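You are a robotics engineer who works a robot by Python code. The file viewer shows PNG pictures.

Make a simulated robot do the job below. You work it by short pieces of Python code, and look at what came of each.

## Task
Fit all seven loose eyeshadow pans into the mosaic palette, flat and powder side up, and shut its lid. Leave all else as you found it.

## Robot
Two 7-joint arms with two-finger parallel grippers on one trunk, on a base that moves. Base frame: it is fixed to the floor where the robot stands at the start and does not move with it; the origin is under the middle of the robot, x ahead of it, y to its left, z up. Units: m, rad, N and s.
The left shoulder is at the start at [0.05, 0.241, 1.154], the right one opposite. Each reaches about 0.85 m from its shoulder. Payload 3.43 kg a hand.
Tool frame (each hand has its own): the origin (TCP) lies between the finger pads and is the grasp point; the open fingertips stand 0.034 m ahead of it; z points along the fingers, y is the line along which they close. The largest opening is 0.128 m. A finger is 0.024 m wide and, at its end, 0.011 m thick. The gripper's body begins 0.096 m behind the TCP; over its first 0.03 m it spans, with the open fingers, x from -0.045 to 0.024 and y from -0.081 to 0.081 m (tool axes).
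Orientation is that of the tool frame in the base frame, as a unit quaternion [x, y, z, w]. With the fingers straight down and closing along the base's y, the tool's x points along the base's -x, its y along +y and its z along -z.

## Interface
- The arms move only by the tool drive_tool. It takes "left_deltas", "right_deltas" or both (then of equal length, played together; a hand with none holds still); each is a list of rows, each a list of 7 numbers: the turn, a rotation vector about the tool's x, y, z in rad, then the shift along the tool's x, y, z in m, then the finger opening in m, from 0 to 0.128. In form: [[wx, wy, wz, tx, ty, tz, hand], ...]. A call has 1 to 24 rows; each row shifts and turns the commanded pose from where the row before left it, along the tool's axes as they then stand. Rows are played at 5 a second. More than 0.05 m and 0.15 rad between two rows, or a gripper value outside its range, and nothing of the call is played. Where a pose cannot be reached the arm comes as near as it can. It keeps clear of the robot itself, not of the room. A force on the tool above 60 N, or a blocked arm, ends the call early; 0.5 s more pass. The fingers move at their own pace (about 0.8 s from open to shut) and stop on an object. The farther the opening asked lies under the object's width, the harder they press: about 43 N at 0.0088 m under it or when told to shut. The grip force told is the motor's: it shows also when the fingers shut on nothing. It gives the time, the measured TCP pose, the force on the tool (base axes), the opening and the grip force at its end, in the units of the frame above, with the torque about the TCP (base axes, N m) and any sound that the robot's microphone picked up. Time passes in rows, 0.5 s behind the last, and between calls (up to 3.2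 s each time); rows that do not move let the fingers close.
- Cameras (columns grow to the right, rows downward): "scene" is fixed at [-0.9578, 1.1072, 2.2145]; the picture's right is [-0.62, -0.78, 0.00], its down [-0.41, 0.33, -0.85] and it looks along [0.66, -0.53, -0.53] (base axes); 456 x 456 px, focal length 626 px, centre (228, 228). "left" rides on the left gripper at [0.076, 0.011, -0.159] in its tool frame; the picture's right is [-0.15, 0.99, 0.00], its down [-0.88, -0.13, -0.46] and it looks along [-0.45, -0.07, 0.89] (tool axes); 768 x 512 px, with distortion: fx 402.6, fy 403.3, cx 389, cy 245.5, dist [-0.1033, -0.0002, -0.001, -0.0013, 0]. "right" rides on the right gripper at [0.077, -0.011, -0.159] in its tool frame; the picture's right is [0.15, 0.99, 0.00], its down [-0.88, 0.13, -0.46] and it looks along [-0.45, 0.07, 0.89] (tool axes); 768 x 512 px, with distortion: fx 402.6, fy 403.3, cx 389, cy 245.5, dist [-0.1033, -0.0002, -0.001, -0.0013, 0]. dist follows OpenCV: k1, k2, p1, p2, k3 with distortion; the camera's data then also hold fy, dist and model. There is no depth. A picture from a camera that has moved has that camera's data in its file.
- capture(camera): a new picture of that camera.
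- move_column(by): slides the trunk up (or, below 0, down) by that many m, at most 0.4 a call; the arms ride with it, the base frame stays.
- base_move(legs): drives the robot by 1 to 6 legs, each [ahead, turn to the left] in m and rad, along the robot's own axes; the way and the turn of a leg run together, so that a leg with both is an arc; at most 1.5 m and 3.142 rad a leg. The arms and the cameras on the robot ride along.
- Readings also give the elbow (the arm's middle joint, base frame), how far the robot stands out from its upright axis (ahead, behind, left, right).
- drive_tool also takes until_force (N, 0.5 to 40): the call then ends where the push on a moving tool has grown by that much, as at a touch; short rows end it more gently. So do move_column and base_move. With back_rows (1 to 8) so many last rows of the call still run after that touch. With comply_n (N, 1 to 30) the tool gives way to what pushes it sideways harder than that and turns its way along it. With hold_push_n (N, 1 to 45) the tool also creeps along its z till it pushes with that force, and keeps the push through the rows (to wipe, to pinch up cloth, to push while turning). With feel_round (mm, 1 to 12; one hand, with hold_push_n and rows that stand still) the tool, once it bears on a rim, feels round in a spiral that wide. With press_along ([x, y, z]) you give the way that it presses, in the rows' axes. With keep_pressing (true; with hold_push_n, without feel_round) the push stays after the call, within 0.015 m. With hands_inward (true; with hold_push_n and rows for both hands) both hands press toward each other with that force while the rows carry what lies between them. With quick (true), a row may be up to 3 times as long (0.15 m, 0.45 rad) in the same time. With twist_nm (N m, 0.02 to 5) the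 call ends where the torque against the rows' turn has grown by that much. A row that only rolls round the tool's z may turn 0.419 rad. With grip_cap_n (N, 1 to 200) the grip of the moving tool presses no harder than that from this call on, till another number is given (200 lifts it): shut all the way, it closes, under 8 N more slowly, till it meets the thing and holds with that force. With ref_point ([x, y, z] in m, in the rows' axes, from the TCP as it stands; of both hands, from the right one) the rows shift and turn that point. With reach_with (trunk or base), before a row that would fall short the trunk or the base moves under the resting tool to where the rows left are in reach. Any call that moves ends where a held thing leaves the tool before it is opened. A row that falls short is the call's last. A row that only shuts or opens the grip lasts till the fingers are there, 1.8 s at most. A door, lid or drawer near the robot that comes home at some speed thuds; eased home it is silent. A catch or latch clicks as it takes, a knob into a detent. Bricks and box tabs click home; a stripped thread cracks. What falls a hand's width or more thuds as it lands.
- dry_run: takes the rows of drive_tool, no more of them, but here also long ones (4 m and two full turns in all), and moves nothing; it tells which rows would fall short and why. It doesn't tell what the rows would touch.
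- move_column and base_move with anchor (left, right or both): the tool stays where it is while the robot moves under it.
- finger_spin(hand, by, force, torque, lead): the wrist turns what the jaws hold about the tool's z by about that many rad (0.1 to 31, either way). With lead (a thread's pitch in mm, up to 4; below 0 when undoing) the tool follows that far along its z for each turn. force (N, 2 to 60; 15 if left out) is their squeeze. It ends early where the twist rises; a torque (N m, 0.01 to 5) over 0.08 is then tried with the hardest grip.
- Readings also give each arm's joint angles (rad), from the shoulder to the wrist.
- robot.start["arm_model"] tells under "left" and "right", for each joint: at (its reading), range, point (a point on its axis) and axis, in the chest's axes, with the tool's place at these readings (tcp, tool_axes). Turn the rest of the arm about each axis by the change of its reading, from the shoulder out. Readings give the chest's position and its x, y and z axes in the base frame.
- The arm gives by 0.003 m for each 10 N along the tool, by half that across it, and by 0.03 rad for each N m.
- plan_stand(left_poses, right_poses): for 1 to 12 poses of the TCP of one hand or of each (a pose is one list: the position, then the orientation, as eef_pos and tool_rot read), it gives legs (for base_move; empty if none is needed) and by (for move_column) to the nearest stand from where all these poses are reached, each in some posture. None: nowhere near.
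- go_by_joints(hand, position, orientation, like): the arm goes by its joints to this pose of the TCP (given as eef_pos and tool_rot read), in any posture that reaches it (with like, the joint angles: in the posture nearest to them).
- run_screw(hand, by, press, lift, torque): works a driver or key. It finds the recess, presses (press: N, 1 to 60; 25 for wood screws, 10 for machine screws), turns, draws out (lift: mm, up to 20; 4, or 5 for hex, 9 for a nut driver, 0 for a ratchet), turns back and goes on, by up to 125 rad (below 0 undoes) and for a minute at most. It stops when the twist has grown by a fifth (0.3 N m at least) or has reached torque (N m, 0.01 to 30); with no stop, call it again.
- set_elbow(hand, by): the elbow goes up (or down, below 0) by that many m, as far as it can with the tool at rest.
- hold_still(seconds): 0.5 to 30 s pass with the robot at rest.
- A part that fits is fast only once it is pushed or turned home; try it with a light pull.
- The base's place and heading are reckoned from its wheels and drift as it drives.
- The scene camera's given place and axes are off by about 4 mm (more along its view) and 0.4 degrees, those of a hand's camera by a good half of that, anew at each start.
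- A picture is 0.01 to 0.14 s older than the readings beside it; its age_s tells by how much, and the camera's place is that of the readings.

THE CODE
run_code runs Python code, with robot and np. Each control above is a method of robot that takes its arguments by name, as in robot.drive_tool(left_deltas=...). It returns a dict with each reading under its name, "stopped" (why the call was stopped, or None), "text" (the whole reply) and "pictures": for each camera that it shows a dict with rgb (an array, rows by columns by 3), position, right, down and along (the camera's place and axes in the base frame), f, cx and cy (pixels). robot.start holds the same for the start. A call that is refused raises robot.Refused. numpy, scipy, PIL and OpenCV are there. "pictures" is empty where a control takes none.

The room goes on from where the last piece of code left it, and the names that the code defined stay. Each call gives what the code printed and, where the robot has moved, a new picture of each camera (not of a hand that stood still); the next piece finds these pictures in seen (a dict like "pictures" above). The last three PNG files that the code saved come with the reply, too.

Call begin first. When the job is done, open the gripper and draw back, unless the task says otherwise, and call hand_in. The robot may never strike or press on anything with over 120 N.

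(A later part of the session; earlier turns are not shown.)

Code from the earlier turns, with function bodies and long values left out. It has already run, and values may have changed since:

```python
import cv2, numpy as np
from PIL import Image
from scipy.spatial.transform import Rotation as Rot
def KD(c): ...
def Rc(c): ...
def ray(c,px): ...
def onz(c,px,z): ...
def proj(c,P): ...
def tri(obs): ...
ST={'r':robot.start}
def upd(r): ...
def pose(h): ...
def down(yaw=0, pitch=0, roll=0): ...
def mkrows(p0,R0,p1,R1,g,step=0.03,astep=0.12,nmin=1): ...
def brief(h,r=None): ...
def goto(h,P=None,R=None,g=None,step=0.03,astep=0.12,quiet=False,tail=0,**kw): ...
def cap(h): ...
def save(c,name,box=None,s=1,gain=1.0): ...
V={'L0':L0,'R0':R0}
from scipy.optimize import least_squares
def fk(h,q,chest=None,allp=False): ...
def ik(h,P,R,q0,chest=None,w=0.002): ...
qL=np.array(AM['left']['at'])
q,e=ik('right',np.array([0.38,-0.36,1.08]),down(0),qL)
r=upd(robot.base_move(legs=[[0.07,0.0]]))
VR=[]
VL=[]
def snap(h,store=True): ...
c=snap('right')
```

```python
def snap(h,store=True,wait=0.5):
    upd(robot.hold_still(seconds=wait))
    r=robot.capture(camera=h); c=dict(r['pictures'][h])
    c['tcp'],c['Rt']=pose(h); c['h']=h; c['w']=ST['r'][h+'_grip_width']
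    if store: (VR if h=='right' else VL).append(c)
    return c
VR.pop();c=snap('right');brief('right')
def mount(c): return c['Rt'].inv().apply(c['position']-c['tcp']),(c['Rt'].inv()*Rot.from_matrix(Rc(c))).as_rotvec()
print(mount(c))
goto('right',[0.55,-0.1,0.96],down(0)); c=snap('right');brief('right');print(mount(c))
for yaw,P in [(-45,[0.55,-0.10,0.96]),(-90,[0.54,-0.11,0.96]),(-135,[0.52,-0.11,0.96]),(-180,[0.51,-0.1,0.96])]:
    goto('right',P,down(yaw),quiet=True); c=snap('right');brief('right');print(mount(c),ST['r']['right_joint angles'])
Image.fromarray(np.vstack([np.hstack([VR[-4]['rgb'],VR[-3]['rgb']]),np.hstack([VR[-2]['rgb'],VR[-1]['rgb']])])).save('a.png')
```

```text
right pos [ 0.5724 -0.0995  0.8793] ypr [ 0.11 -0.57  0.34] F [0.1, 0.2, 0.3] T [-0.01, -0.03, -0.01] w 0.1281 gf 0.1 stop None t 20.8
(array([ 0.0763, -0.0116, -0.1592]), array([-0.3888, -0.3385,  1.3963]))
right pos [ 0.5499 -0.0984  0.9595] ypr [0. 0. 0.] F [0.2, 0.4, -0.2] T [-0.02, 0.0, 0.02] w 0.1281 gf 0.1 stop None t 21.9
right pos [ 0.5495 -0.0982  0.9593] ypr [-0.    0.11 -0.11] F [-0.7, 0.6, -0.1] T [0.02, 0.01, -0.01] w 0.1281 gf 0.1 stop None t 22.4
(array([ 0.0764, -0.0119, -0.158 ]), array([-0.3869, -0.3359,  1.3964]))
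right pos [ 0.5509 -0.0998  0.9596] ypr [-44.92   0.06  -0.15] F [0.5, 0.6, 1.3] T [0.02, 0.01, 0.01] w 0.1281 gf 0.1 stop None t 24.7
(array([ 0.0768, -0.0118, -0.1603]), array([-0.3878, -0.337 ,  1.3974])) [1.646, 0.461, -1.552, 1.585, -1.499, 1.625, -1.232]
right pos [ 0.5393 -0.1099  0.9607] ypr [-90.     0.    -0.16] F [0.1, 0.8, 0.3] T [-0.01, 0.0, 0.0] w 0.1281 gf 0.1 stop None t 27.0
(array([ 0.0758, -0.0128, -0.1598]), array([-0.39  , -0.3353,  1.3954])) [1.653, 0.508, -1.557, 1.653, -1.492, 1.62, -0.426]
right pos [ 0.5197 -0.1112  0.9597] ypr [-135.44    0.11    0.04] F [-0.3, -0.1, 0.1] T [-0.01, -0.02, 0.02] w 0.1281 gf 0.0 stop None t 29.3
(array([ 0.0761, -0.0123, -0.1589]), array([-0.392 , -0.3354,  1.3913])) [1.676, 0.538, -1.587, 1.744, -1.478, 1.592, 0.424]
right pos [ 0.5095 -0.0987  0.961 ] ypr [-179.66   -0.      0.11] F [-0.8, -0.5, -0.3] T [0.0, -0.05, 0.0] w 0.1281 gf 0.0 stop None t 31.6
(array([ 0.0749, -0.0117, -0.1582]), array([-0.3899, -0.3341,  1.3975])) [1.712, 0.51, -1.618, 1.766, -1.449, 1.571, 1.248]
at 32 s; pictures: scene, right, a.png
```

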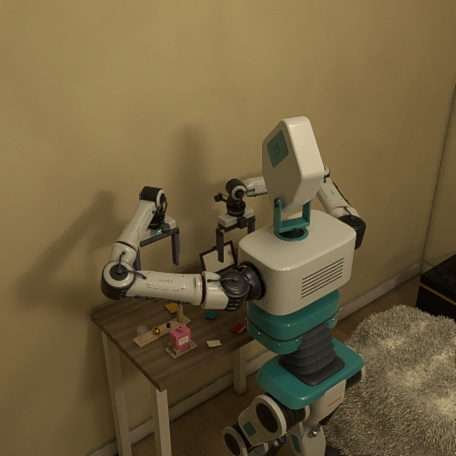

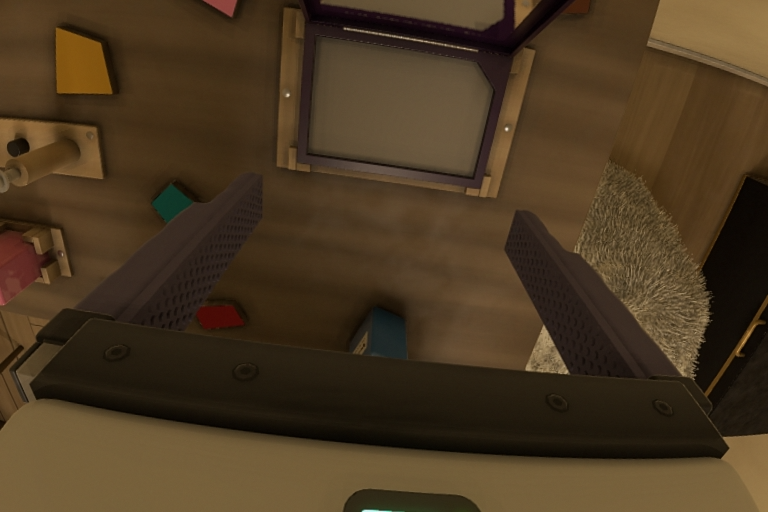

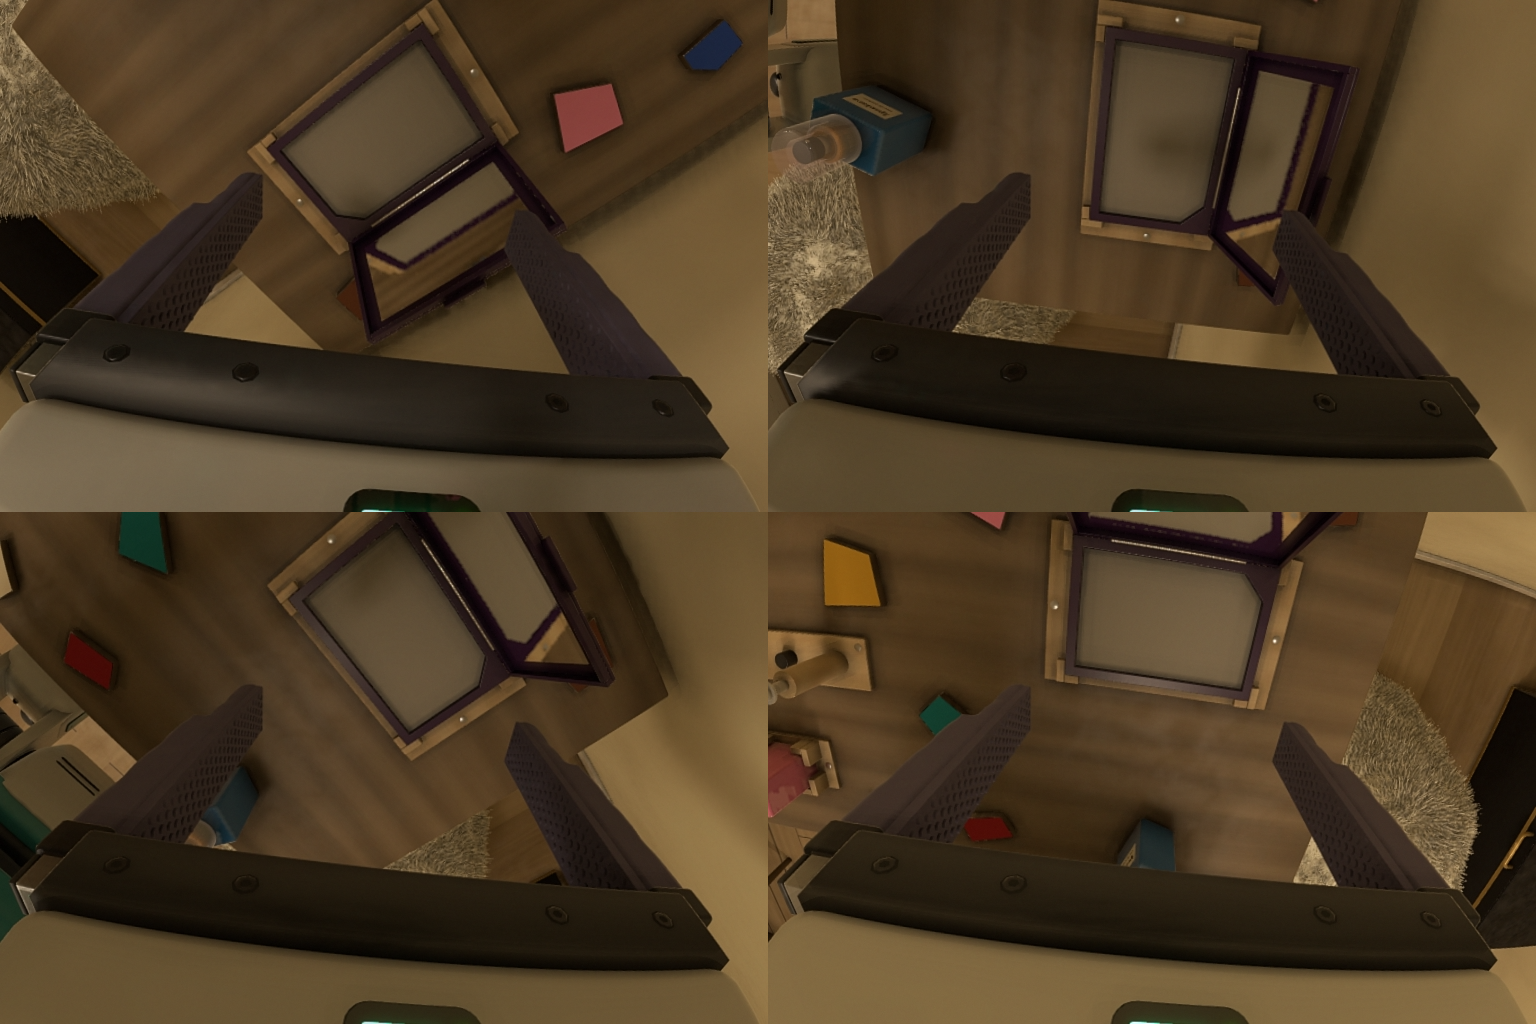

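```python
goto('left',[0.42,0.45,1.10],down(0),quiet=True)
goto('right',[0.55,-0.08,0.97],down(0),quiet=True)
n0=len(VR)
for yaw,P in [(0,[0.66,-0.22,0.97]),(0,[0.62,0.0,0.96]),(20,[0.58,0.09,0.96]),(0,[0.50,0.08,0.96]),(0,[0.46,0.06,0.96]),(-40,[0.42,0.05,0.96])]:
    if P[0]>0.64: P=[0.635,-0.22,0.97]
    goto('right',P,down(yaw),quiet=True); c=snap('right');brief('right');print(ST['r']['right_joint angles'])
def sheet(cs,name,cols=2,h=340,gain=1.4):
    ims=[np.clip(c['rgb'][:h].astype(float)*gain,0,255).astype(np.uint8) for c in cs]
    while len(ims)%cols: ims.append(ims[0]*0)
    Image.fromarray(np.vstack([np.hstack(ims[i:i+cols]) for i in range(0,len(ims),cols)])).save(name)
sheet(VR[n0:],'a.png')
```

```text
right pos [ 0.6345 -0.2186  0.9691] ypr [0.   0.   0.11] F [0.3, 1.0, 0.3] T [-0.03, -0.01, -0.02] w 0.1281 gf 0.1 stop None t 41.9
[1.658, 0.564, -1.548, 1.239, -1.52, 1.66, -2.464]
right pos [ 0.6205 -0.0024  0.9565] ypr [0.   0.   0.11] F [-0.1, -0.3, 0.5] T [0.02, 0.01, 0.02] w 0.1281 gf 0.1 stop None t 44.4
[1.637, 0.038, -1.543, 0.981, -1.529, 1.63, -2.197]
right pos [0.5791 0.0889 0.9608] ypr [20.28  0.23  0.04] F [0.2, 0.1, 0.3] T [0.01, 0.0, 0.04] w 0.1281 gf 0.1 stop None t 46.1
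[1.649, -0.188, -1.534, 0.88, -1.522, 1.641, -2.424]
right pos [0.4996 0.0802 0.9616] ypr [-0.   -0.11  0.11] F [-0.2, -0.4, -0.4] T [0.0, 0.02, -0.01] w 0.1281 gf 0.1 stop None t 47.6
[1.653, -0.031, -1.524, 1.361, -1.501, 1.627, -1.747]
right pos [0.4588 0.0608 0.9608] ypr [0.   0.11 0.  ] F [-0.4, -0.3, 0.3] T [-0.02, 0.03, 0.0] w 0.1281 gf 0.1 stop None t 49.0
[1.651, 0.049, -1.518, 1.58, -1.489, 1.628, -1.609]
right pos [0.4208 0.0503 0.959 ] ypr [-39.99  -0.11   0.04] F [0.2, -0.2, -0.2] T [0.0, 0.01, -0.02] w 0.1281 gf 0.1 stop None t 51.3
[1.669, 0.091, -1.529, 1.751, -1.47, 1.604, -0.78]
at 51 s; pictures: scene, right, left, a.png
```

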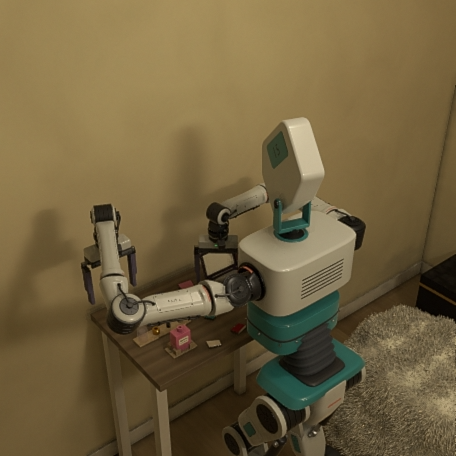

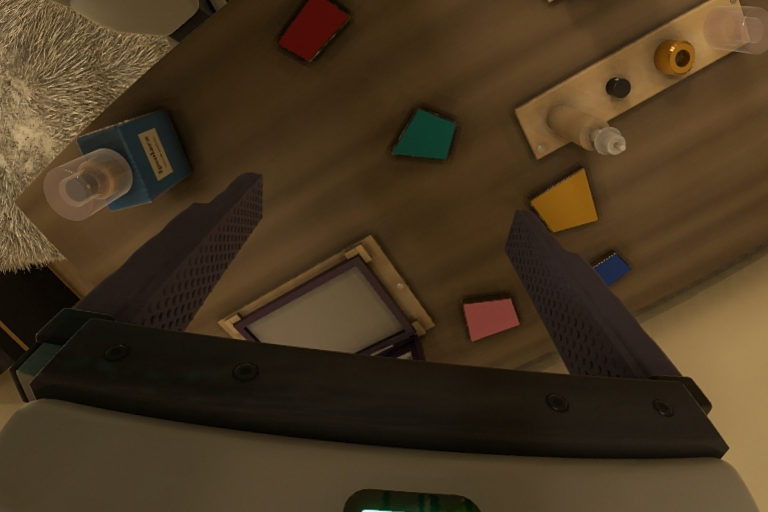

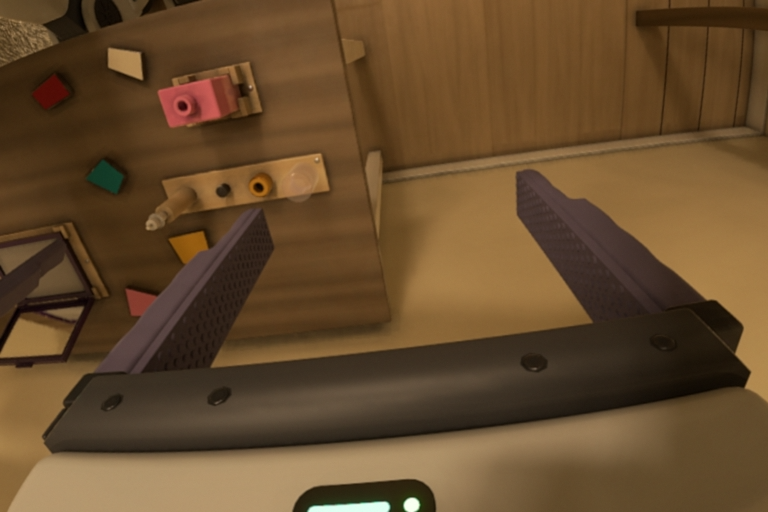

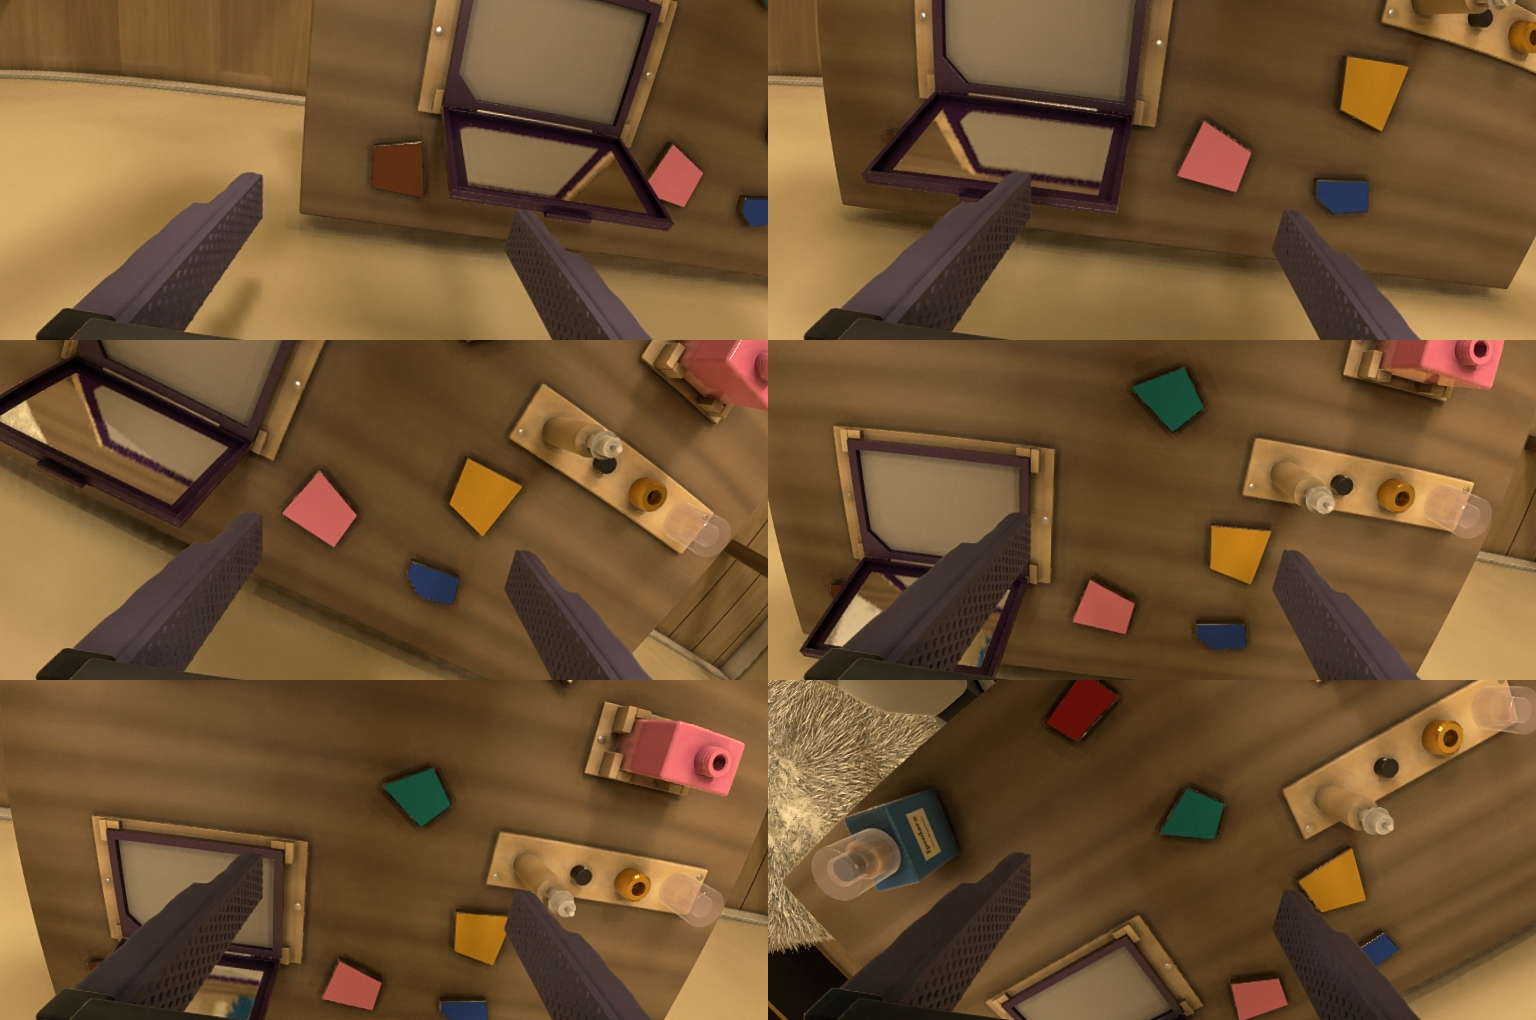

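```python
n0=len(VR)
for yaw,P in [(-90,[0.37,0.08,0.97]),(-135,[0.36,0.09,0.96]),(-180,[0.34,0.11,0.96]),(-180,[0.40,0.08,0.96])]:
    goto('right',P,down(yaw),quiet=True); c=snap('right');brief('right');print(ST['r']['right_joint angles'])
sheet(VR[n0:],'a.png')
```

```text
right pos [0.3695 0.0814 0.9719] ypr [-90.    -0.16   0.16] F [0.7, 0.4, -0.2] T [0.01, -0.03, -0.01] w 0.1281 gf 0.0 stop None t 53.9
[1.765, -0.024, -1.539, 1.791, -1.379, 1.557, 0.244]
right pos [0.3609 0.0894 0.9595] ypr [-135.08    0.04   -0.11] F [0.5, 0.3, -0.5] T [0.02, -0.01, 0.02] w 0.1281 gf 0.1 stop None t 56.1
[1.796, -0.054, -1.593, 1.791, -1.36, 1.485, 1.049]
right pos [0.3406 0.1107 0.959 ] ypr [-179.89    0.23   -0.11] F [-0.9, -0.5, -0.4] T [-0.01, 0.0, 0.02] w 0.1281 gf 0.0 stop None t 58.4
[1.861, -0.134, -1.627, 1.77, -1.309, 1.424, 1.874]
right pos [0.3971 0.0783 0.9589] ypr [179.77  -0.34   0.12] F [-0.1, 0.5, -0.2] T [-0.04, 0.0, 0.0] w 0.1281 gf 0.1 stop None t 60.0
[1.826, -0.01, -1.669, 1.717, -1.326, 1.44, 1.7]
at 60 s; pictures: scene, right, a.png
```

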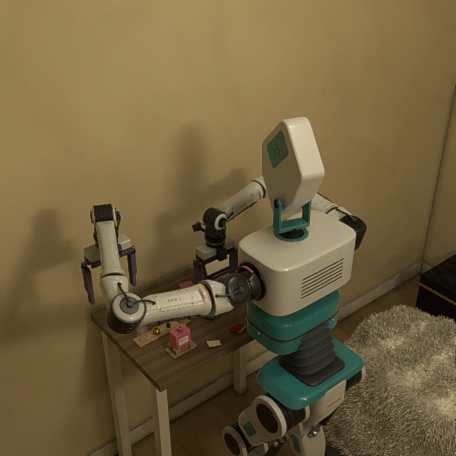

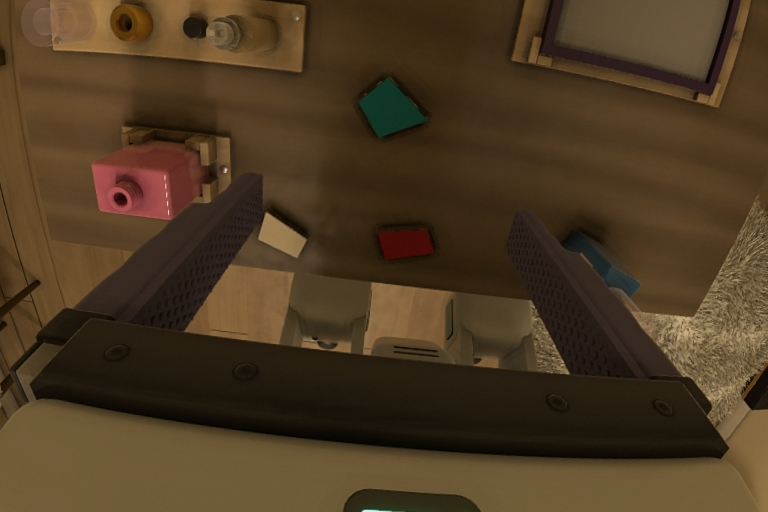

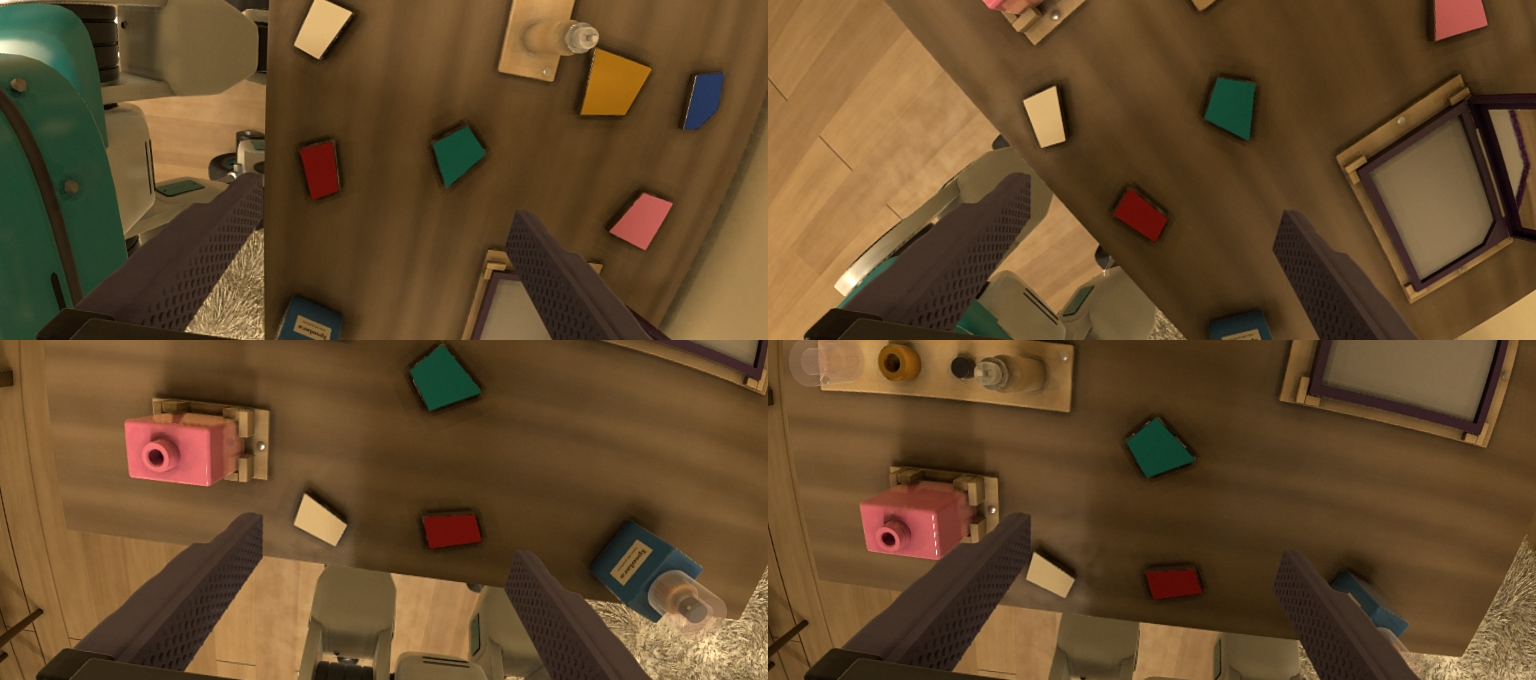

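```python
def ortho(c,cx,cy,z,hw=0.04,hh=None,res=0.0002,pj=None):
    # image: up=+x, right=-y
    hh=hh or hw
    xs=cx+hh-np.arange(int(round(2*hh/res)))*res; ys=cy+hw-np.arange(int(round(2*hw/res)))*res
    X,Y=np.meshgrid(xs,ys,indexing='ij')
    uv=(pj or fproj)(c,np.c_[X.ravel(),Y.ravel(),np.full(X.size,z)]).reshape(X.shape+(2,)).astype(np.float32)
    return cv2.remap(c['rgb'],uv[...,0],uv[...,1],cv2.INTER_CUBIC)
def campose(c): return np.array(c['position']),Rc(c)
def fproj(c,P,cp=None):
    t,R=cp if cp is not None else campose(c)
    q=(np.asarray(P,float).reshape(-1,3)-t)@R
    x=q[:,0]/q[:,2];y=q[:,1]/q[:,2];k1,k2,p1,p2,k3=c['dist'];r2=x*x+y*y
    f=1+k1*r2+k2*r2*r2
    return np.c_[c['f']*(x*f+2*p1*x*y+p2*(r2+2*x*x))+c['cx'],c['fy']*(y*f+p1*(r2+2*y*y)+2*p2*x*y)+c['cy']]
C0=dict(teal=(0.428,0.081),red=(0.313,0.05),cream=(0.305,0.165),yellow=(0.545,0.16),pink=(0.622,0.045),blue=(0.634,0.165),brown=(0.657,-0.206))
print(len(VR))
best=dict(teal=(13,16),red=(13,15),cream=(14,15),yellow=(8,9),pink=(8,9),blue=(8,9),brown=(7,7))
rows=[[],[]]
for n,(a,b) in best.items():
    for k,i in enumerate((a,b)): rows[k].append(ortho(VR[i],*C0[n],0.788))
im=[np.hstack(r[:4]) for r in rows]+[np.hstack(r[4:]+[r[0]*0]) for r in rows]
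save(np.vstack(im),'a.png',gain=1.7)
```

```text
17
at 60 s; pictures: a.png
```

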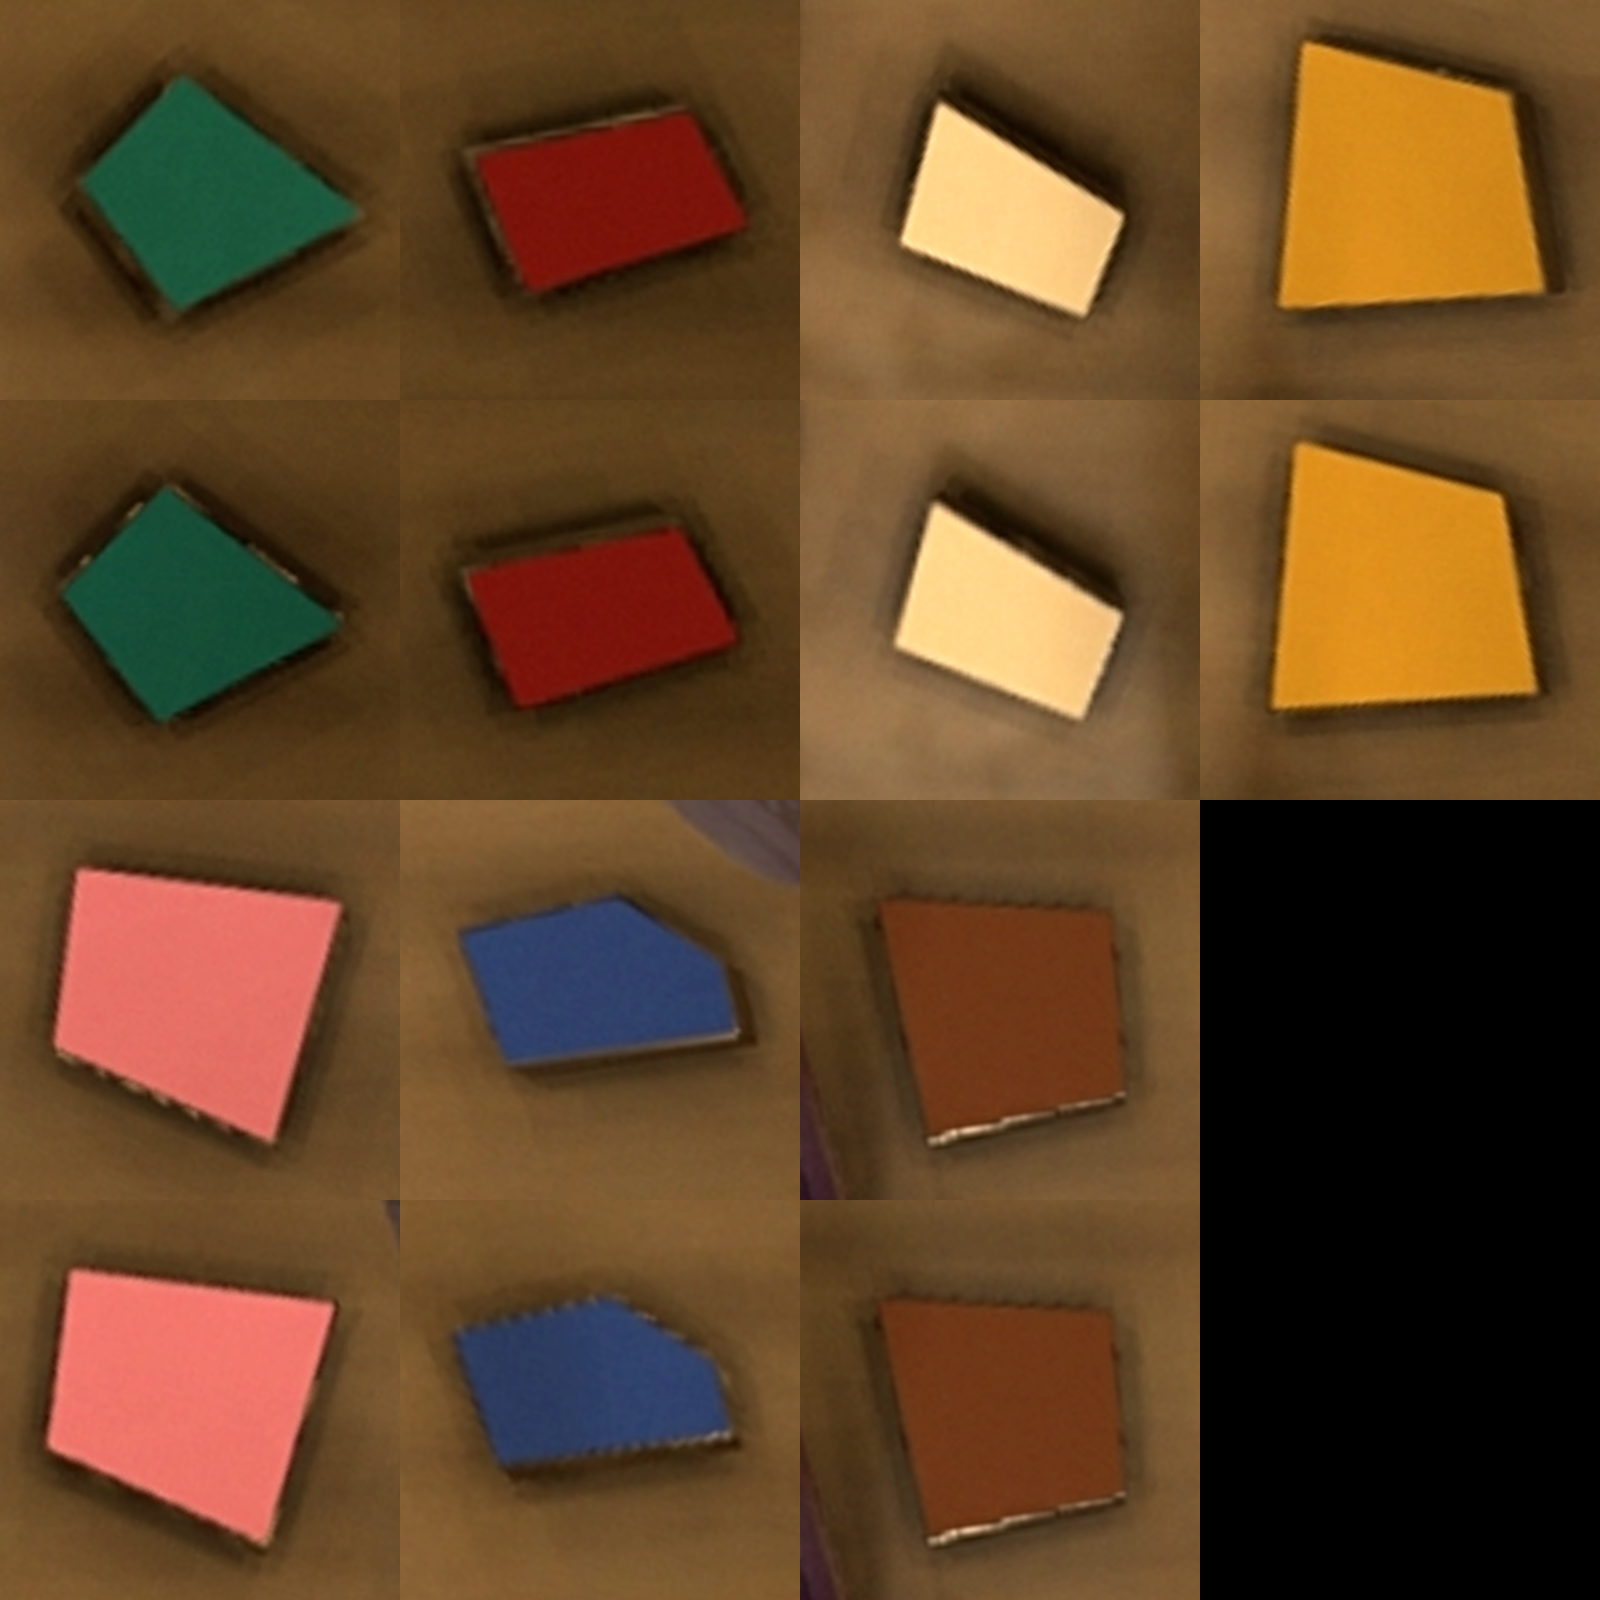

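```python
from scipy.ndimage import map_coordinates
px0=dict(teal=[(183,73),(80,183),(177,312),(360,213)],red=[(285,110),(78,158),(135,295),(348,225)],cream=[(140,100),(100,243),(285,319),(324,214)],
 yellow=[(104,41),(80,308),(347,290),(311,94)],pink=[(78,68),(54,246),(272,343),(342,104)],blue=[(218,96),(60,136),(110,265),(338,229),(322,165)],brown=[(80,101),(130,336),(324,294),(309,113)])
PG={n:np.array([[C0[n][0]+0.04-r*0.0002,C0[n][1]+0.04-c*0.0002] for c,r in v]) for n,v in px0.items()}
def area(P): return 0.5*np.sum(P[:,0]*np.roll(P[:,1],-1)-P[:,1]*np.roll(P[:,0],-1))
print({n:round(area(P)*1e6) for n,P in PG.items()})
def samp(c,uv):
    im=c['rgb'].astype(np.float32)
    return cv2.remap(im,uv[...,0].astype(np.float32),uv[...,1].astype(np.float32),cv2.INTER_LINEAR)
COL={}
for n,(a,b) in best.items():
    COL[n]=samp(VR[a],fproj(VR[a],[[*PG[n].mean(0),0.788]]).reshape(1,1,2))[0,0]
print(COL)
def chroma(x): return x/(np.sum(x,-1,keepdims=True)+1e-6)
def edgepts(c,P,z,col,cp=None,rng=5,ns=12,tol=0.06):
    out=[];m=len(P);s=np.arange(-rng-2,rng+2.01,0.25)
    for e in range(m):
        a,b=P[e],P[(e+1)%m];ts=np.linspace(0.12,0.88,ns)
        pts=a+(b-a)*ts[:,None];d=(b-a)/np.linalg.norm(b-a);nrm=np.array([d[1],-d[0]])
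        u=fproj(c,np.c_[pts,np.full(ns,z)],cp);u2=fproj(c,np.c_[pts+d*1e-3,np.full(ns,z)],cp);u3=fproj(c,np.c_[pts+nrm*1e-3,np.full(ns,z)],cp)
        t=u2-u;t/=np.linalg.norm(t,axis=1,keepdims=True);nn=np.c_[t[:,1],-t[:,0]];nn*=np.sign(np.sum(nn*(u3-u),1))[:,None]
        uv=u[:,None,:]+s[None,:,None]*nn[:,None,:]
        if not np.isfinite(uv).all() or np.abs(uv).max()>3000: continue
        pr=(samp(c,uv)+samp(c,uv+t[:,None,:])+samp(c,uv-t[:,None,:]))/3
        for k in range(ns):
            if uv[k,:,0].min()<3 or uv[k,:,0].max()>764 or uv[k,:,1].min()<3 or uv[k,:,1].max()>400: continue
            ins=pr[k,:6].mean(0)
            if np.linalg.norm(chroma(ins)-chroma(col))>tol or not 0.55<ins.sum()/col.sum()<1.7: continue
            dd=np.linalg.norm(pr[k]-ins,axis=1)
            j=np.argmax(dd>0.25*np.linalg.norm(ins))
            if j<5 or j>len(s)-7: continue
            outc=pr[k,j+3:j+7].mean(0)
            if outc[2]>0.78*outc[0] and outc.sum()>90 and abs(outc[2]-outc[1])<12: continue
            ax=outc-ins;al=(pr[k]-ins)@ax/(ax@ax);j=np.argmax(al>0.5)
            if j<2: continue
            f=(0.5-al[j-1])/(al[j]-al[j-1]);out.append((e,*(u[k]+nn[k]*(s[j-1]+f*0.25))))
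    return np.array(out).reshape(-1,3)
def undist(c,px):
    K,D=KD(c);n=cv2.undistortPointsIter(np.array(px,float).reshape(-1,1,2),K,D,None,None,(3,50,1e-10)).reshape(-1,2)
    return np.c_[n,np.ones(len(n))]
def eres(cp,nr,e,P,z):
    # pixel-like distance of rays nr to the 3D edges e
    t,R=cp;m=len(P);A=(np.c_[P,np.broadcast_to(z,m)]-t)@R;N=np.cross(A,np.roll(A,-1,0));N/=np.linalg.norm(N[:,:2],axis=1,keepdims=True)
    return 403*np.sum(N[e]*nr,1)
names=list(PG)
def cpose(c,mnt,dv=np.zeros(6)):
    t,R=np.array(c['position']),Rc(c)
    t=t+R@mnt[:3];R=R@Rot.from_rotvec(mnt[3:]).as_matrix()
    return t+dv[:3],Rot.from_rotvec(dv[3:]).as_matrix()@R
MR=np.zeros(6);ZT=0.787;DV=np.zeros((len(VR),6))
def BA(rng,free):
    global MR,ZT,DV
    obs=[]
    for i,c in enumerate(VR):
        for n in names:
            E=edgepts(c,PG[n],ZT,COL[n],cpose(c,MR,DV[i]),rng)
            if len(E)>=14: obs.append((i,n,E[:,0].astype(int),undist(c,E[:,1:])))
    def unp(x):
        k=7;pg={}
        for n in names: m=PG[n].size;pg[n]=x[k:k+m].reshape(-1,2);k+=m
        return x[:6],x[6],pg,(x[k:].reshape(-1,6) if free else DV*0)
    def f(x,det=False):
        mn,z,pg,dv=unp(x);cps=[cpose(c,mn,dv[i]) for i,c in enumerate(VR)]
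        r=[eres(cps[i],nr,e,pg[n],z) for i,n,e,nr in obs]
        if det: return r
        return np.r_[np.concatenate(r)*0.5,mn[:3]/0.003*.3,mn[3:]/0.005*.3,(dv[:,:3]/0.0006*.3).ravel(),(dv[:,3:]/0.002*.3).ravel()]
    x0=np.r_[MR,ZT,np.concatenate([PG[n].ravel() for n in names]),DV.ravel() if free else []]
    s=least_squares(f,x0,loss='soft_l1',f_scale=0.3,x_scale=1e-3,max_nfev=25)
    MR,ZT,pg,DV=unp(s.x);PG.update(pg);r=f(s.x,True)
    print('MR',MR,'ZT',ZT,'med',np.median(np.abs(np.concatenate(r))),len(obs))
    return obs,r
obs,r=BA(6,False);obs,r=BA(4,False)
print([(o[0],o[1],round(float(np.median(np.abs(x))),2)) for o,x in zip(obs,r)])
```

```text
{'teal': 1342, 'red': 1200, 'cream': 1065, 'yellow': 2190, 'pink': 2135, 'blue': 1252, 'brown': 1779}
{'teal': array([16.4307, 52.0186, 35.4307], dtype=float32), 'red': array([72.8867, 10.8867,  5.    ], dtype=float32), 'cream': array([154.0918, 125.0605,  81.0898], dtype=float32), 'yellow': array([128.0225,  83.0225,  16.0225], dtype=float32), 'pink': array([136.6094,  66.5   ,  59.1094], dtype=float32), 'blue': array([28.5098, 38.4688, 63.5098], dtype=float32), 'brown': array([66.877 , 33.4375, 13.875 ], dtype=float32)}
MR [ 0.0006  0.0103 -0.027  -0.0034 -0.0012  0.0029] ZT 0.8174635907716392 med 0.41212091664951017 57
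MR [ 0.0007  0.0091 -0.0248 -0.0037 -0.0014  0.003 ] ZT 0.8149105099318141 med 0.4097187450446698 57
[(0, 'teal', 1.31), (0, 'yellow', 0.57), (0, 'pink', 0.21), (0, 'blue', 0.36), (1, 'teal', 0.5), (1, 'yellow', 0.33), (1, 'pink', 0.18), (1, 'blue', 1.25), (2, 'teal', 1.07), (2, 'yellow', 0.98), (2, 'blue', 1.26), (3, 'pink', 0.97), (3, 'blue', 0.89), (3, 'brown', 0.44), (5, 'teal', 0.24), (5, 'red', 0.43), (6, 'teal', 0.27), (6, 'red', 0.49), (6, 'yellow', 0.25), (7, 'pink', 0.53), (7, 'blue', 0.78), (7, 'brown', 0.16), (8, 'yellow', 0.89), (8, 'pink', 0.85), (8, 'blue', 0.8), (9, 'yellow', 0.14), (9, 'pink', 0.3), (9, 'blue', 0.23), (10, 'teal', 0.43), (10, 'yellow', 0.52), (10, 'pink', 0.11), (10, 'blue', 0.3), (11, 'teal', 0.24), (11, 'yellow', 0.15), (11, 'pink', 0.27), (11, 'blue', 0.17), (12, 'teal', 0.5), (12, 'red', 0.15), (12, 'yellow', 0.85), (12, 'pink', 0.52), (12, 'blue', 1.17), (13, 'teal', 0.85), (13, 'red', 1.07), (13, 'cream', 1.0), (13, 'yellow', 0.26), (13, 'pink', 0.28), (13, 'blue', 0.23), (14, 'teal', 0.22), (14, 'red', 0.2), (14, 'cream', 0.19), (14, 'pink', 0.14), (15, 'teal', 0.49), (15, 'red', 0.42), (15, 'cream', 0.43), (16, 'teal', 1.43), (16, 'red', 1.13), (16, 'cream', 0.87)]
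at 60 s; pictures: none, as the robot has not moved
```

```python
vz=Rc(VR[0]).T@np.array([0,0,1.])
print(vz)
shift=MR[:3]@vz; MR[:3]-=shift*vz; ZT-=shift; print(MR,ZT)
def BA(rng,free=True):
    global MR,ZT,DV
    obs=[]
    for i,c in enumerate(VR):
        for n in names:
            E=edgepts(c,PG[n],ZT,COL[n],cpose(c,MR,DV[i]),rng)
            if len(E)>=14: obs.append((i,n,E[:,0].astype(int),undist(c,E[:,1:])))
    def unp(x):
        k=7;pg={}
        for n in names: m=PG[n].size;pg[n]=x[k:k+m].reshape(-1,2);k+=m
        return x[:6],x[6],pg,x[k:].reshape(-1,6)
    def f(x,det=False):
        mn,z,pg,dv=unp(x);cps=[cpose(c,mn,dv[i]) for i,c in enumerate(VR)]
        r=[eres(cps[i],nr,e,pg[n],z) for i,n,e,nr in obs]
        if det: return r
        r=np.concatenate(r)/0.4; r=np.sign(r)*np.sqrt(2*(np.sqrt(1+r*r*4)-1))/2*0.5
        return np.r_[r,mn[:3]@vz/1e-5,mn[:3]/0.003,mn[3:]/0.005,(dv[:,:3]/0.0005).ravel(),(dv[:,3:]/0.002).ravel()]
    x0=np.r_[MR,ZT,np.concatenate([PG[n].ravel() for n in names]),DV.ravel()]
    s=least_squares(f,x0,x_scale=1e-3,max_nfev=15)
    MR,ZT,pg,DV=unp(s.x);PG.update(pg);r=f(s.x,True)
    print('MR',MR,'ZT',ZT,'med',np.median(np.abs(np.concatenate(r))),len(obs))
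    return obs,r
obs,r=BA(4);obs,r=BA(3)
print(DV*1000)
def desc(P):
    d=np.roll(P,-1,0)-P;L=np.linalg.norm(d,axis=1);a=np.degrees(np.arctan2(d[:,1],d[:,0]));ang=180-((a-np.roll(a,1))%360)
    return 'L',np.round(L*1000,1),'ang',np.round(ang,1),'A',round(area(P)*1e6)
for n in names: print(n,*desc(PG[n]))
```

```text
[-0.0004  0.4531 -0.8915]
[ 0.0007 -0.0028 -0.0014 -0.0037 -0.0014  0.003 ] 0.7887195780163534
MR [ 0.0003 -0.0018 -0.0009 -0.0001 -0.0003  0.003 ] ZT 0.7885879167903084 med 0.08226906244247156 57
MR [ 0.0003 -0.0018 -0.0009 -0.0002 -0.0003  0.0029] ZT 0.7885528719552695 med 0.08444663670595826 57
[[-0.2523 -0.1687  0.3689  0.0657  0.7114  0.1163]
 [ 0.0021  0.2119 -0.7499 -1.5756  1.3264 -0.0584]
 [-0.0305 -0.0525  0.5333  1.8635 -1.3573 -0.1686]
 [-0.2548 -0.1576  0.1172 -2.823   0.9252  2.4958]
 [ 0.      0.      0.      0.     -0.      0.    ]
 [ 0.1307  0.15   -0.0283  0.8959 -0.8838 -0.8004]
 [ 0.0996  0.1249 -0.0413  0.695  -0.6819 -0.3436]
 [ 0.0175  0.0843 -0.3181 -1.0468  0.3227 -1.1597]
 [-0.1059  0.2962 -0.019   1.2634  0.4982  0.6706]
 [ 0.0017  0.0118  0.23   -0.0247 -0.1894  1.1617]
 [ 0.3553 -0.1424 -0.364  -0.6988 -0.5268 -0.1189]
 [ 0.3422  0.1474 -0.1525  0.6008 -0.5797 -0.2603]
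 [-0.0102 -0.1256  0.5705  0.141  -1.7103 -0.843 ]
 [-0.4739  0.1202  0.5211  0.3672  0.5014 -1.4727]
 [ 0.2598 -0.1938 -0.3042 -0.4221 -0.4973  0.2269]
 [ 0.0025  0.1956 -0.4538  0.9078 -0.6182 -0.0046]
 [-0.0833 -0.5014  0.0903 -2.6998  0.6459  0.1359]]
teal L [29.4 32.1 41.7 45. ] ang [96.4 99.3 99.  65.3] A 1319
red L [43.6 28.8 45.7 25.2] ang [106.   79.8  94.9  79.2] A 1182
cream L [29.6 39.8 22.1 43.8] ang [73.8 96.6 89.9 99.6] A 1062
yellow L [53.8 53.2 40.1 42.6] ang [ 80.7  81.2  83.6 114.5] A 2190
pink L [35.8 47.7 49.7 53.2] ang [ 90.2 106.1  82.4  81.3] A 2127
blue L [31.7 27.4 46.  13.8 24.1] ang [135.3  83.7 100.7  85.1 135.2] A 1224
brown L [48.2 41.4 35.4 49.4] ang [74.  90.4 99.4 96.3] A 1865
at 60 s; pictures: none, as the robot has not moved
```

```python
def onzc(c,px,z,cp):
    d=undist(c,px)@cp[1].T; return cp[0]+d*((z-cp[0][2])/d[:,2])[:,None]
cp=cpose(VR[1],MR,DV[1])
pxs=np.array([(228,93),(974,211),(858,641),(299,568),(216,474)])/3+[200,0]
W=onzc(VR[1],pxs,0.791,cp)[:,:2];print(W,area(W))
if area(W)<0: W=W[::-1]
def welledges(c,W,zf,zr,cp,rng=4,ns=24,edges=None):
    out=[];m=len(W);s=np.arange(-rng-2,rng+2.01,0.25)
    for e in (range(m) if edges is None else edges):
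        a,b=W[e],W[(e+1)%m];n_=ns if np.linalg.norm(b-a)>0.04 else 8;ts=np.linspace(0.08,0.92,n_)
        pts=a+(b-a)*ts[:,None];d=(b-a)/np.linalg.norm(b-a);nrm=np.array([d[1],-d[0]])
        inside=(cp[0][:2]-a)@nrm<0;z=zf if inside else zr
        u=fproj(c,np.c_[pts,np.full(n_,z)],cp);u2=fproj(c,np.c_[pts+d*1e-3,np.full(n_,z)],cp);u3=fproj(c,np.c_[pts+nrm*1e-3,np.full(n_,z)],cp)
        t=u2-u;t/=np.linalg.norm(t,axis=1,keepdims=True);nn=np.c_[t[:,1],-t[:,0]];nn*=np.sign(np.sum(nn*(u3-u),1))[:,None]
        uv=u[:,None,:]+s[None,:,None]*nn[:,None,:]
        if not np.isfinite(uv).all() or np.abs(uv).max()>3000: continue
        pr=(samp(c,uv)+samp(c,uv+t[:,None,:])+samp(c,uv-t[:,None,:]))/3
        for k in range(n_):
            if uv[k,:,0].min()<3 or uv[k,:,0].max()>764 or uv[k,:,1].min()<3 or uv[k,:,1].max()>330: continue
            ins=pr[k,:6].mean(0)
            if np.linalg.norm(chroma(ins)-FCH)>0.03 or ins.sum()<110: continue
            g=pr[k,:,1];dg=g[:-4]-g[4:];j=np.argmax(dg)
            if dg[j]<10 or j<3 or j>len(dg)-4: continue
            w=np.clip(dg[j-3:j+4]-dg[j]*0.5,0,None);jj=(np.arange(j-3,j+4)*w).sum()/w.sum()+2
            out.append((e,inside,*(u[k]+nn[k]*(s[0]+jj*0.25))))
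    return np.array(out).reshape(-1,4)
FCH=chroma(VR[1]['rgb'][100:130,370:420].reshape(-1,3).mean(0));print(FCH)
ZF,ZR=0.787,0.791
def BA2(rng):
    global MR,ZT,DV,W,ZF,ZR
    obs=[];wo=[]
    for i,c in enumerate(VR):
        cp=cpose(c,MR,DV[i])
        for n in names:
            E=edgepts(c,PG[n],ZT,COL[n],cp,3)
            if len(E)>=14: obs.append((i,n,E[:,0].astype(int),undist(c,E[:,1:])))
        E=welledges(c,W,ZF,ZR,cp,rng)
        if len(E)>=14: wo.append((i,E[:,0].astype(int),E[:,1]>0,undist(c,E[:,2:])))
    def unp(x):
        k=19;pg={}
        for n in names: m=PG[n].size;pg[n]=x[k:k+m].reshape(-1,2);k+=m
        return x[:6],x[6],x[7],x[8],x[9:19].reshape(5,2),pg,x[k:].reshape(-1,6)
    def f(x,det=False):
        mn,z,zf,zr,w,pg,dv=unp(x);cps=[cpose(c,mn,dv[i]) for i,c in enumerate(VR)]
        r=[eres(cps[i],nr,e,pg[n],z) for i,n,e,nr in obs]
        r2=[np.where(ins,eres(cps[i],nr,e,w,zf),eres(cps[i],nr,e,w,zr)) for i,e,ins,nr in wo]
        if det: return r,r2
        r=np.concatenate(r+r2)/0.4; r=np.sign(r)*np.sqrt(2*(np.sqrt(1+r*r*4)-1))/2*0.5
        return np.r_[r,mn[:3]@vz/1e-5,mn[:3]/0.003,mn[3:]/0.005,(dv[:,:3]/0.0005).ravel(),(dv[:,3:]/0.002).ravel()]
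    x0=np.r_[MR,ZT,ZF,ZR,W.ravel(),np.concatenate([PG[n].ravel() for n in names]),DV.ravel()]
    s=least_squares(f,x0,x_scale=1e-3,max_nfev=15)
    MR,ZT,ZF,ZR,W,pg,DV=unp(s.x);PG.update(pg);r,r2=f(s.x,True)
    print('MR',MR,'Z',ZT,ZF,ZR,'med',np.median(np.abs(np.concatenate(r))),[(o[0],len(x),round(float(np.median(np.abs(x))),2)) for o,x in zip(wo,r2)])
BA2(6);BA2(3)
print(W,*desc(W))
for n in names: print(n,*desc(PG[n]),PG[n].mean(0))
print(DV*1000)
```

```text
[[ 0.4961 -0.1742]
 [ 0.4959 -0.0315]
 [ 0.5871 -0.0321]
 [ 0.5878 -0.1558]
 [ 0.5694 -0.1741]] -0.012850554501159753
[0.4156 0.3425 0.2418]
MR [ 0.0004 -0.0018 -0.0009 -0.     -0.0002  0.0028] Z 0.7887836210383169 0.7895859499495815 0.7917550786834969 med 0.08725429222542419 [(0, 104, 0.1), (1, 94, 0.13), (2, 101, 0.11), (3, 97, 0.09), (4, 101, 0.09), (5, 83, 0.05), (6, 104, 0.12), (7, 72, 0.08), (8, 65, 0.12), (9, 45, 0.07), (10, 77, 0.09), (11, 79, 0.12), (12, 46, 0.08), (13, 18, 0.14), (14, 101, 0.09), (16, 40, 0.05)]
MR [ 0.0004 -0.0018 -0.0009 -0.0001 -0.0003  0.0028] Z 0.7887776656531896 0.7895614033713005 0.7919014787780285 med 0.08769399628834133 [(0, 101, 0.11), (1, 95, 0.12), (2, 101, 0.11), (3, 96, 0.09), (4, 100, 0.09), (5, 84, 0.06), (6, 103, 0.13), (7, 73, 0.1), (8, 65, 0.12), (9, 45, 0.07), (10, 76, 0.09), (11, 80, 0.11), (12, 45, 0.08), (13, 17, 0.14), (14, 94, 0.08), (15, 14, 0.1), (16, 40, 0.03)]
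[[ 0.5679 -0.1727]
 [ 0.5856 -0.1548]
 [ 0.5858 -0.0328]
 [ 0.4961 -0.0328]
 [ 0.496  -0.1726]] L [ 25.2 121.9  89.6 139.8  71.9] ang [134.8 135.2  90.   90.   90. ] A 12372
teal L [29.4 32.  41.7 45.1] ang [96.4 99.3 99.1 65.2] A 1318 [0.4284 0.0829]
red L [43.6 28.8 45.6 25.1] ang [106.   79.8  95.   79.2] A 1180 [0.3131 0.0505]
cream L [29.6 39.8 22.1 43.8] ang [73.8 96.6 89.9 99.6] A 1061 [0.3038 0.1636]
yellow L [53.7 53.1 40.1 42.6] ang [ 80.7  81.2  83.6 114.5] A 2188 [0.5463 0.1592]
pink L [35.8 47.6 49.7 53.1] ang [ 90.2 106.1  82.4  81.3] A 2125 [0.6217 0.0487]
blue L [31.6 27.4 45.9 13.8 24.1] ang [135.3  83.7 100.7  85.2 135.1] A 1222 [0.6364 0.1642]
brown L [48.  40.  36.2 48.6] ang [74.  91.5 99.2 95.4] A 1836 [ 0.6524 -0.2089]
[[-0.3517 -0.1247  0.5774 -0.1571  0.605   0.0134]
 [-0.3314  0.371  -1.3327 -0.3295  0.8892 -1.1129]
 [ 0.2745  0.0373  1.0279  1.0428 -1.2036  0.8087]
 [-0.1807 -0.23   -0.4606 -1.5478  1.0683  1.9597]
 [ 0.0052  0.0077  0.0479 -0.0328 -0.1088  0.222 ]
 [ 0.0383  0.1102  0.126   0.7765 -0.916  -1.4084]
 [ 0.232   0.3023 -0.1547  0.9591 -0.4095  0.1191]
 [-0.0045  0.0116 -0.1311 -0.958   0.2572 -1.017 ]
 [-0.1765  0.1816  0.0136  1.5684  0.5895  0.4591]
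 [ 0.0229  0.0219  0.4139 -0.4368 -0.1173  1.7396]
 [ 0.42   -0.1908 -0.3378 -0.8088 -0.4534  0.0357]
 [ 0.3193  0.1982 -0.0139  0.2079 -0.6314 -0.3357]
 [ 0.0137 -0.1494  0.577  -0.0339 -1.7657 -0.8098]
 [-0.4759  0.0671  0.4964  0.2723  0.4751 -1.4832]
 [ 0.2683 -0.2455 -0.3225 -0.3351 -0.4079  0.4403]
 [ 0.0021  0.1899 -0.4558  0.9084 -0.6432 -0.0197]
 [-0.075  -0.5579 -0.0709 -2.4241  0.9051  0.0076]]
at 60 s; pictures: none, as the robot has not moved
```

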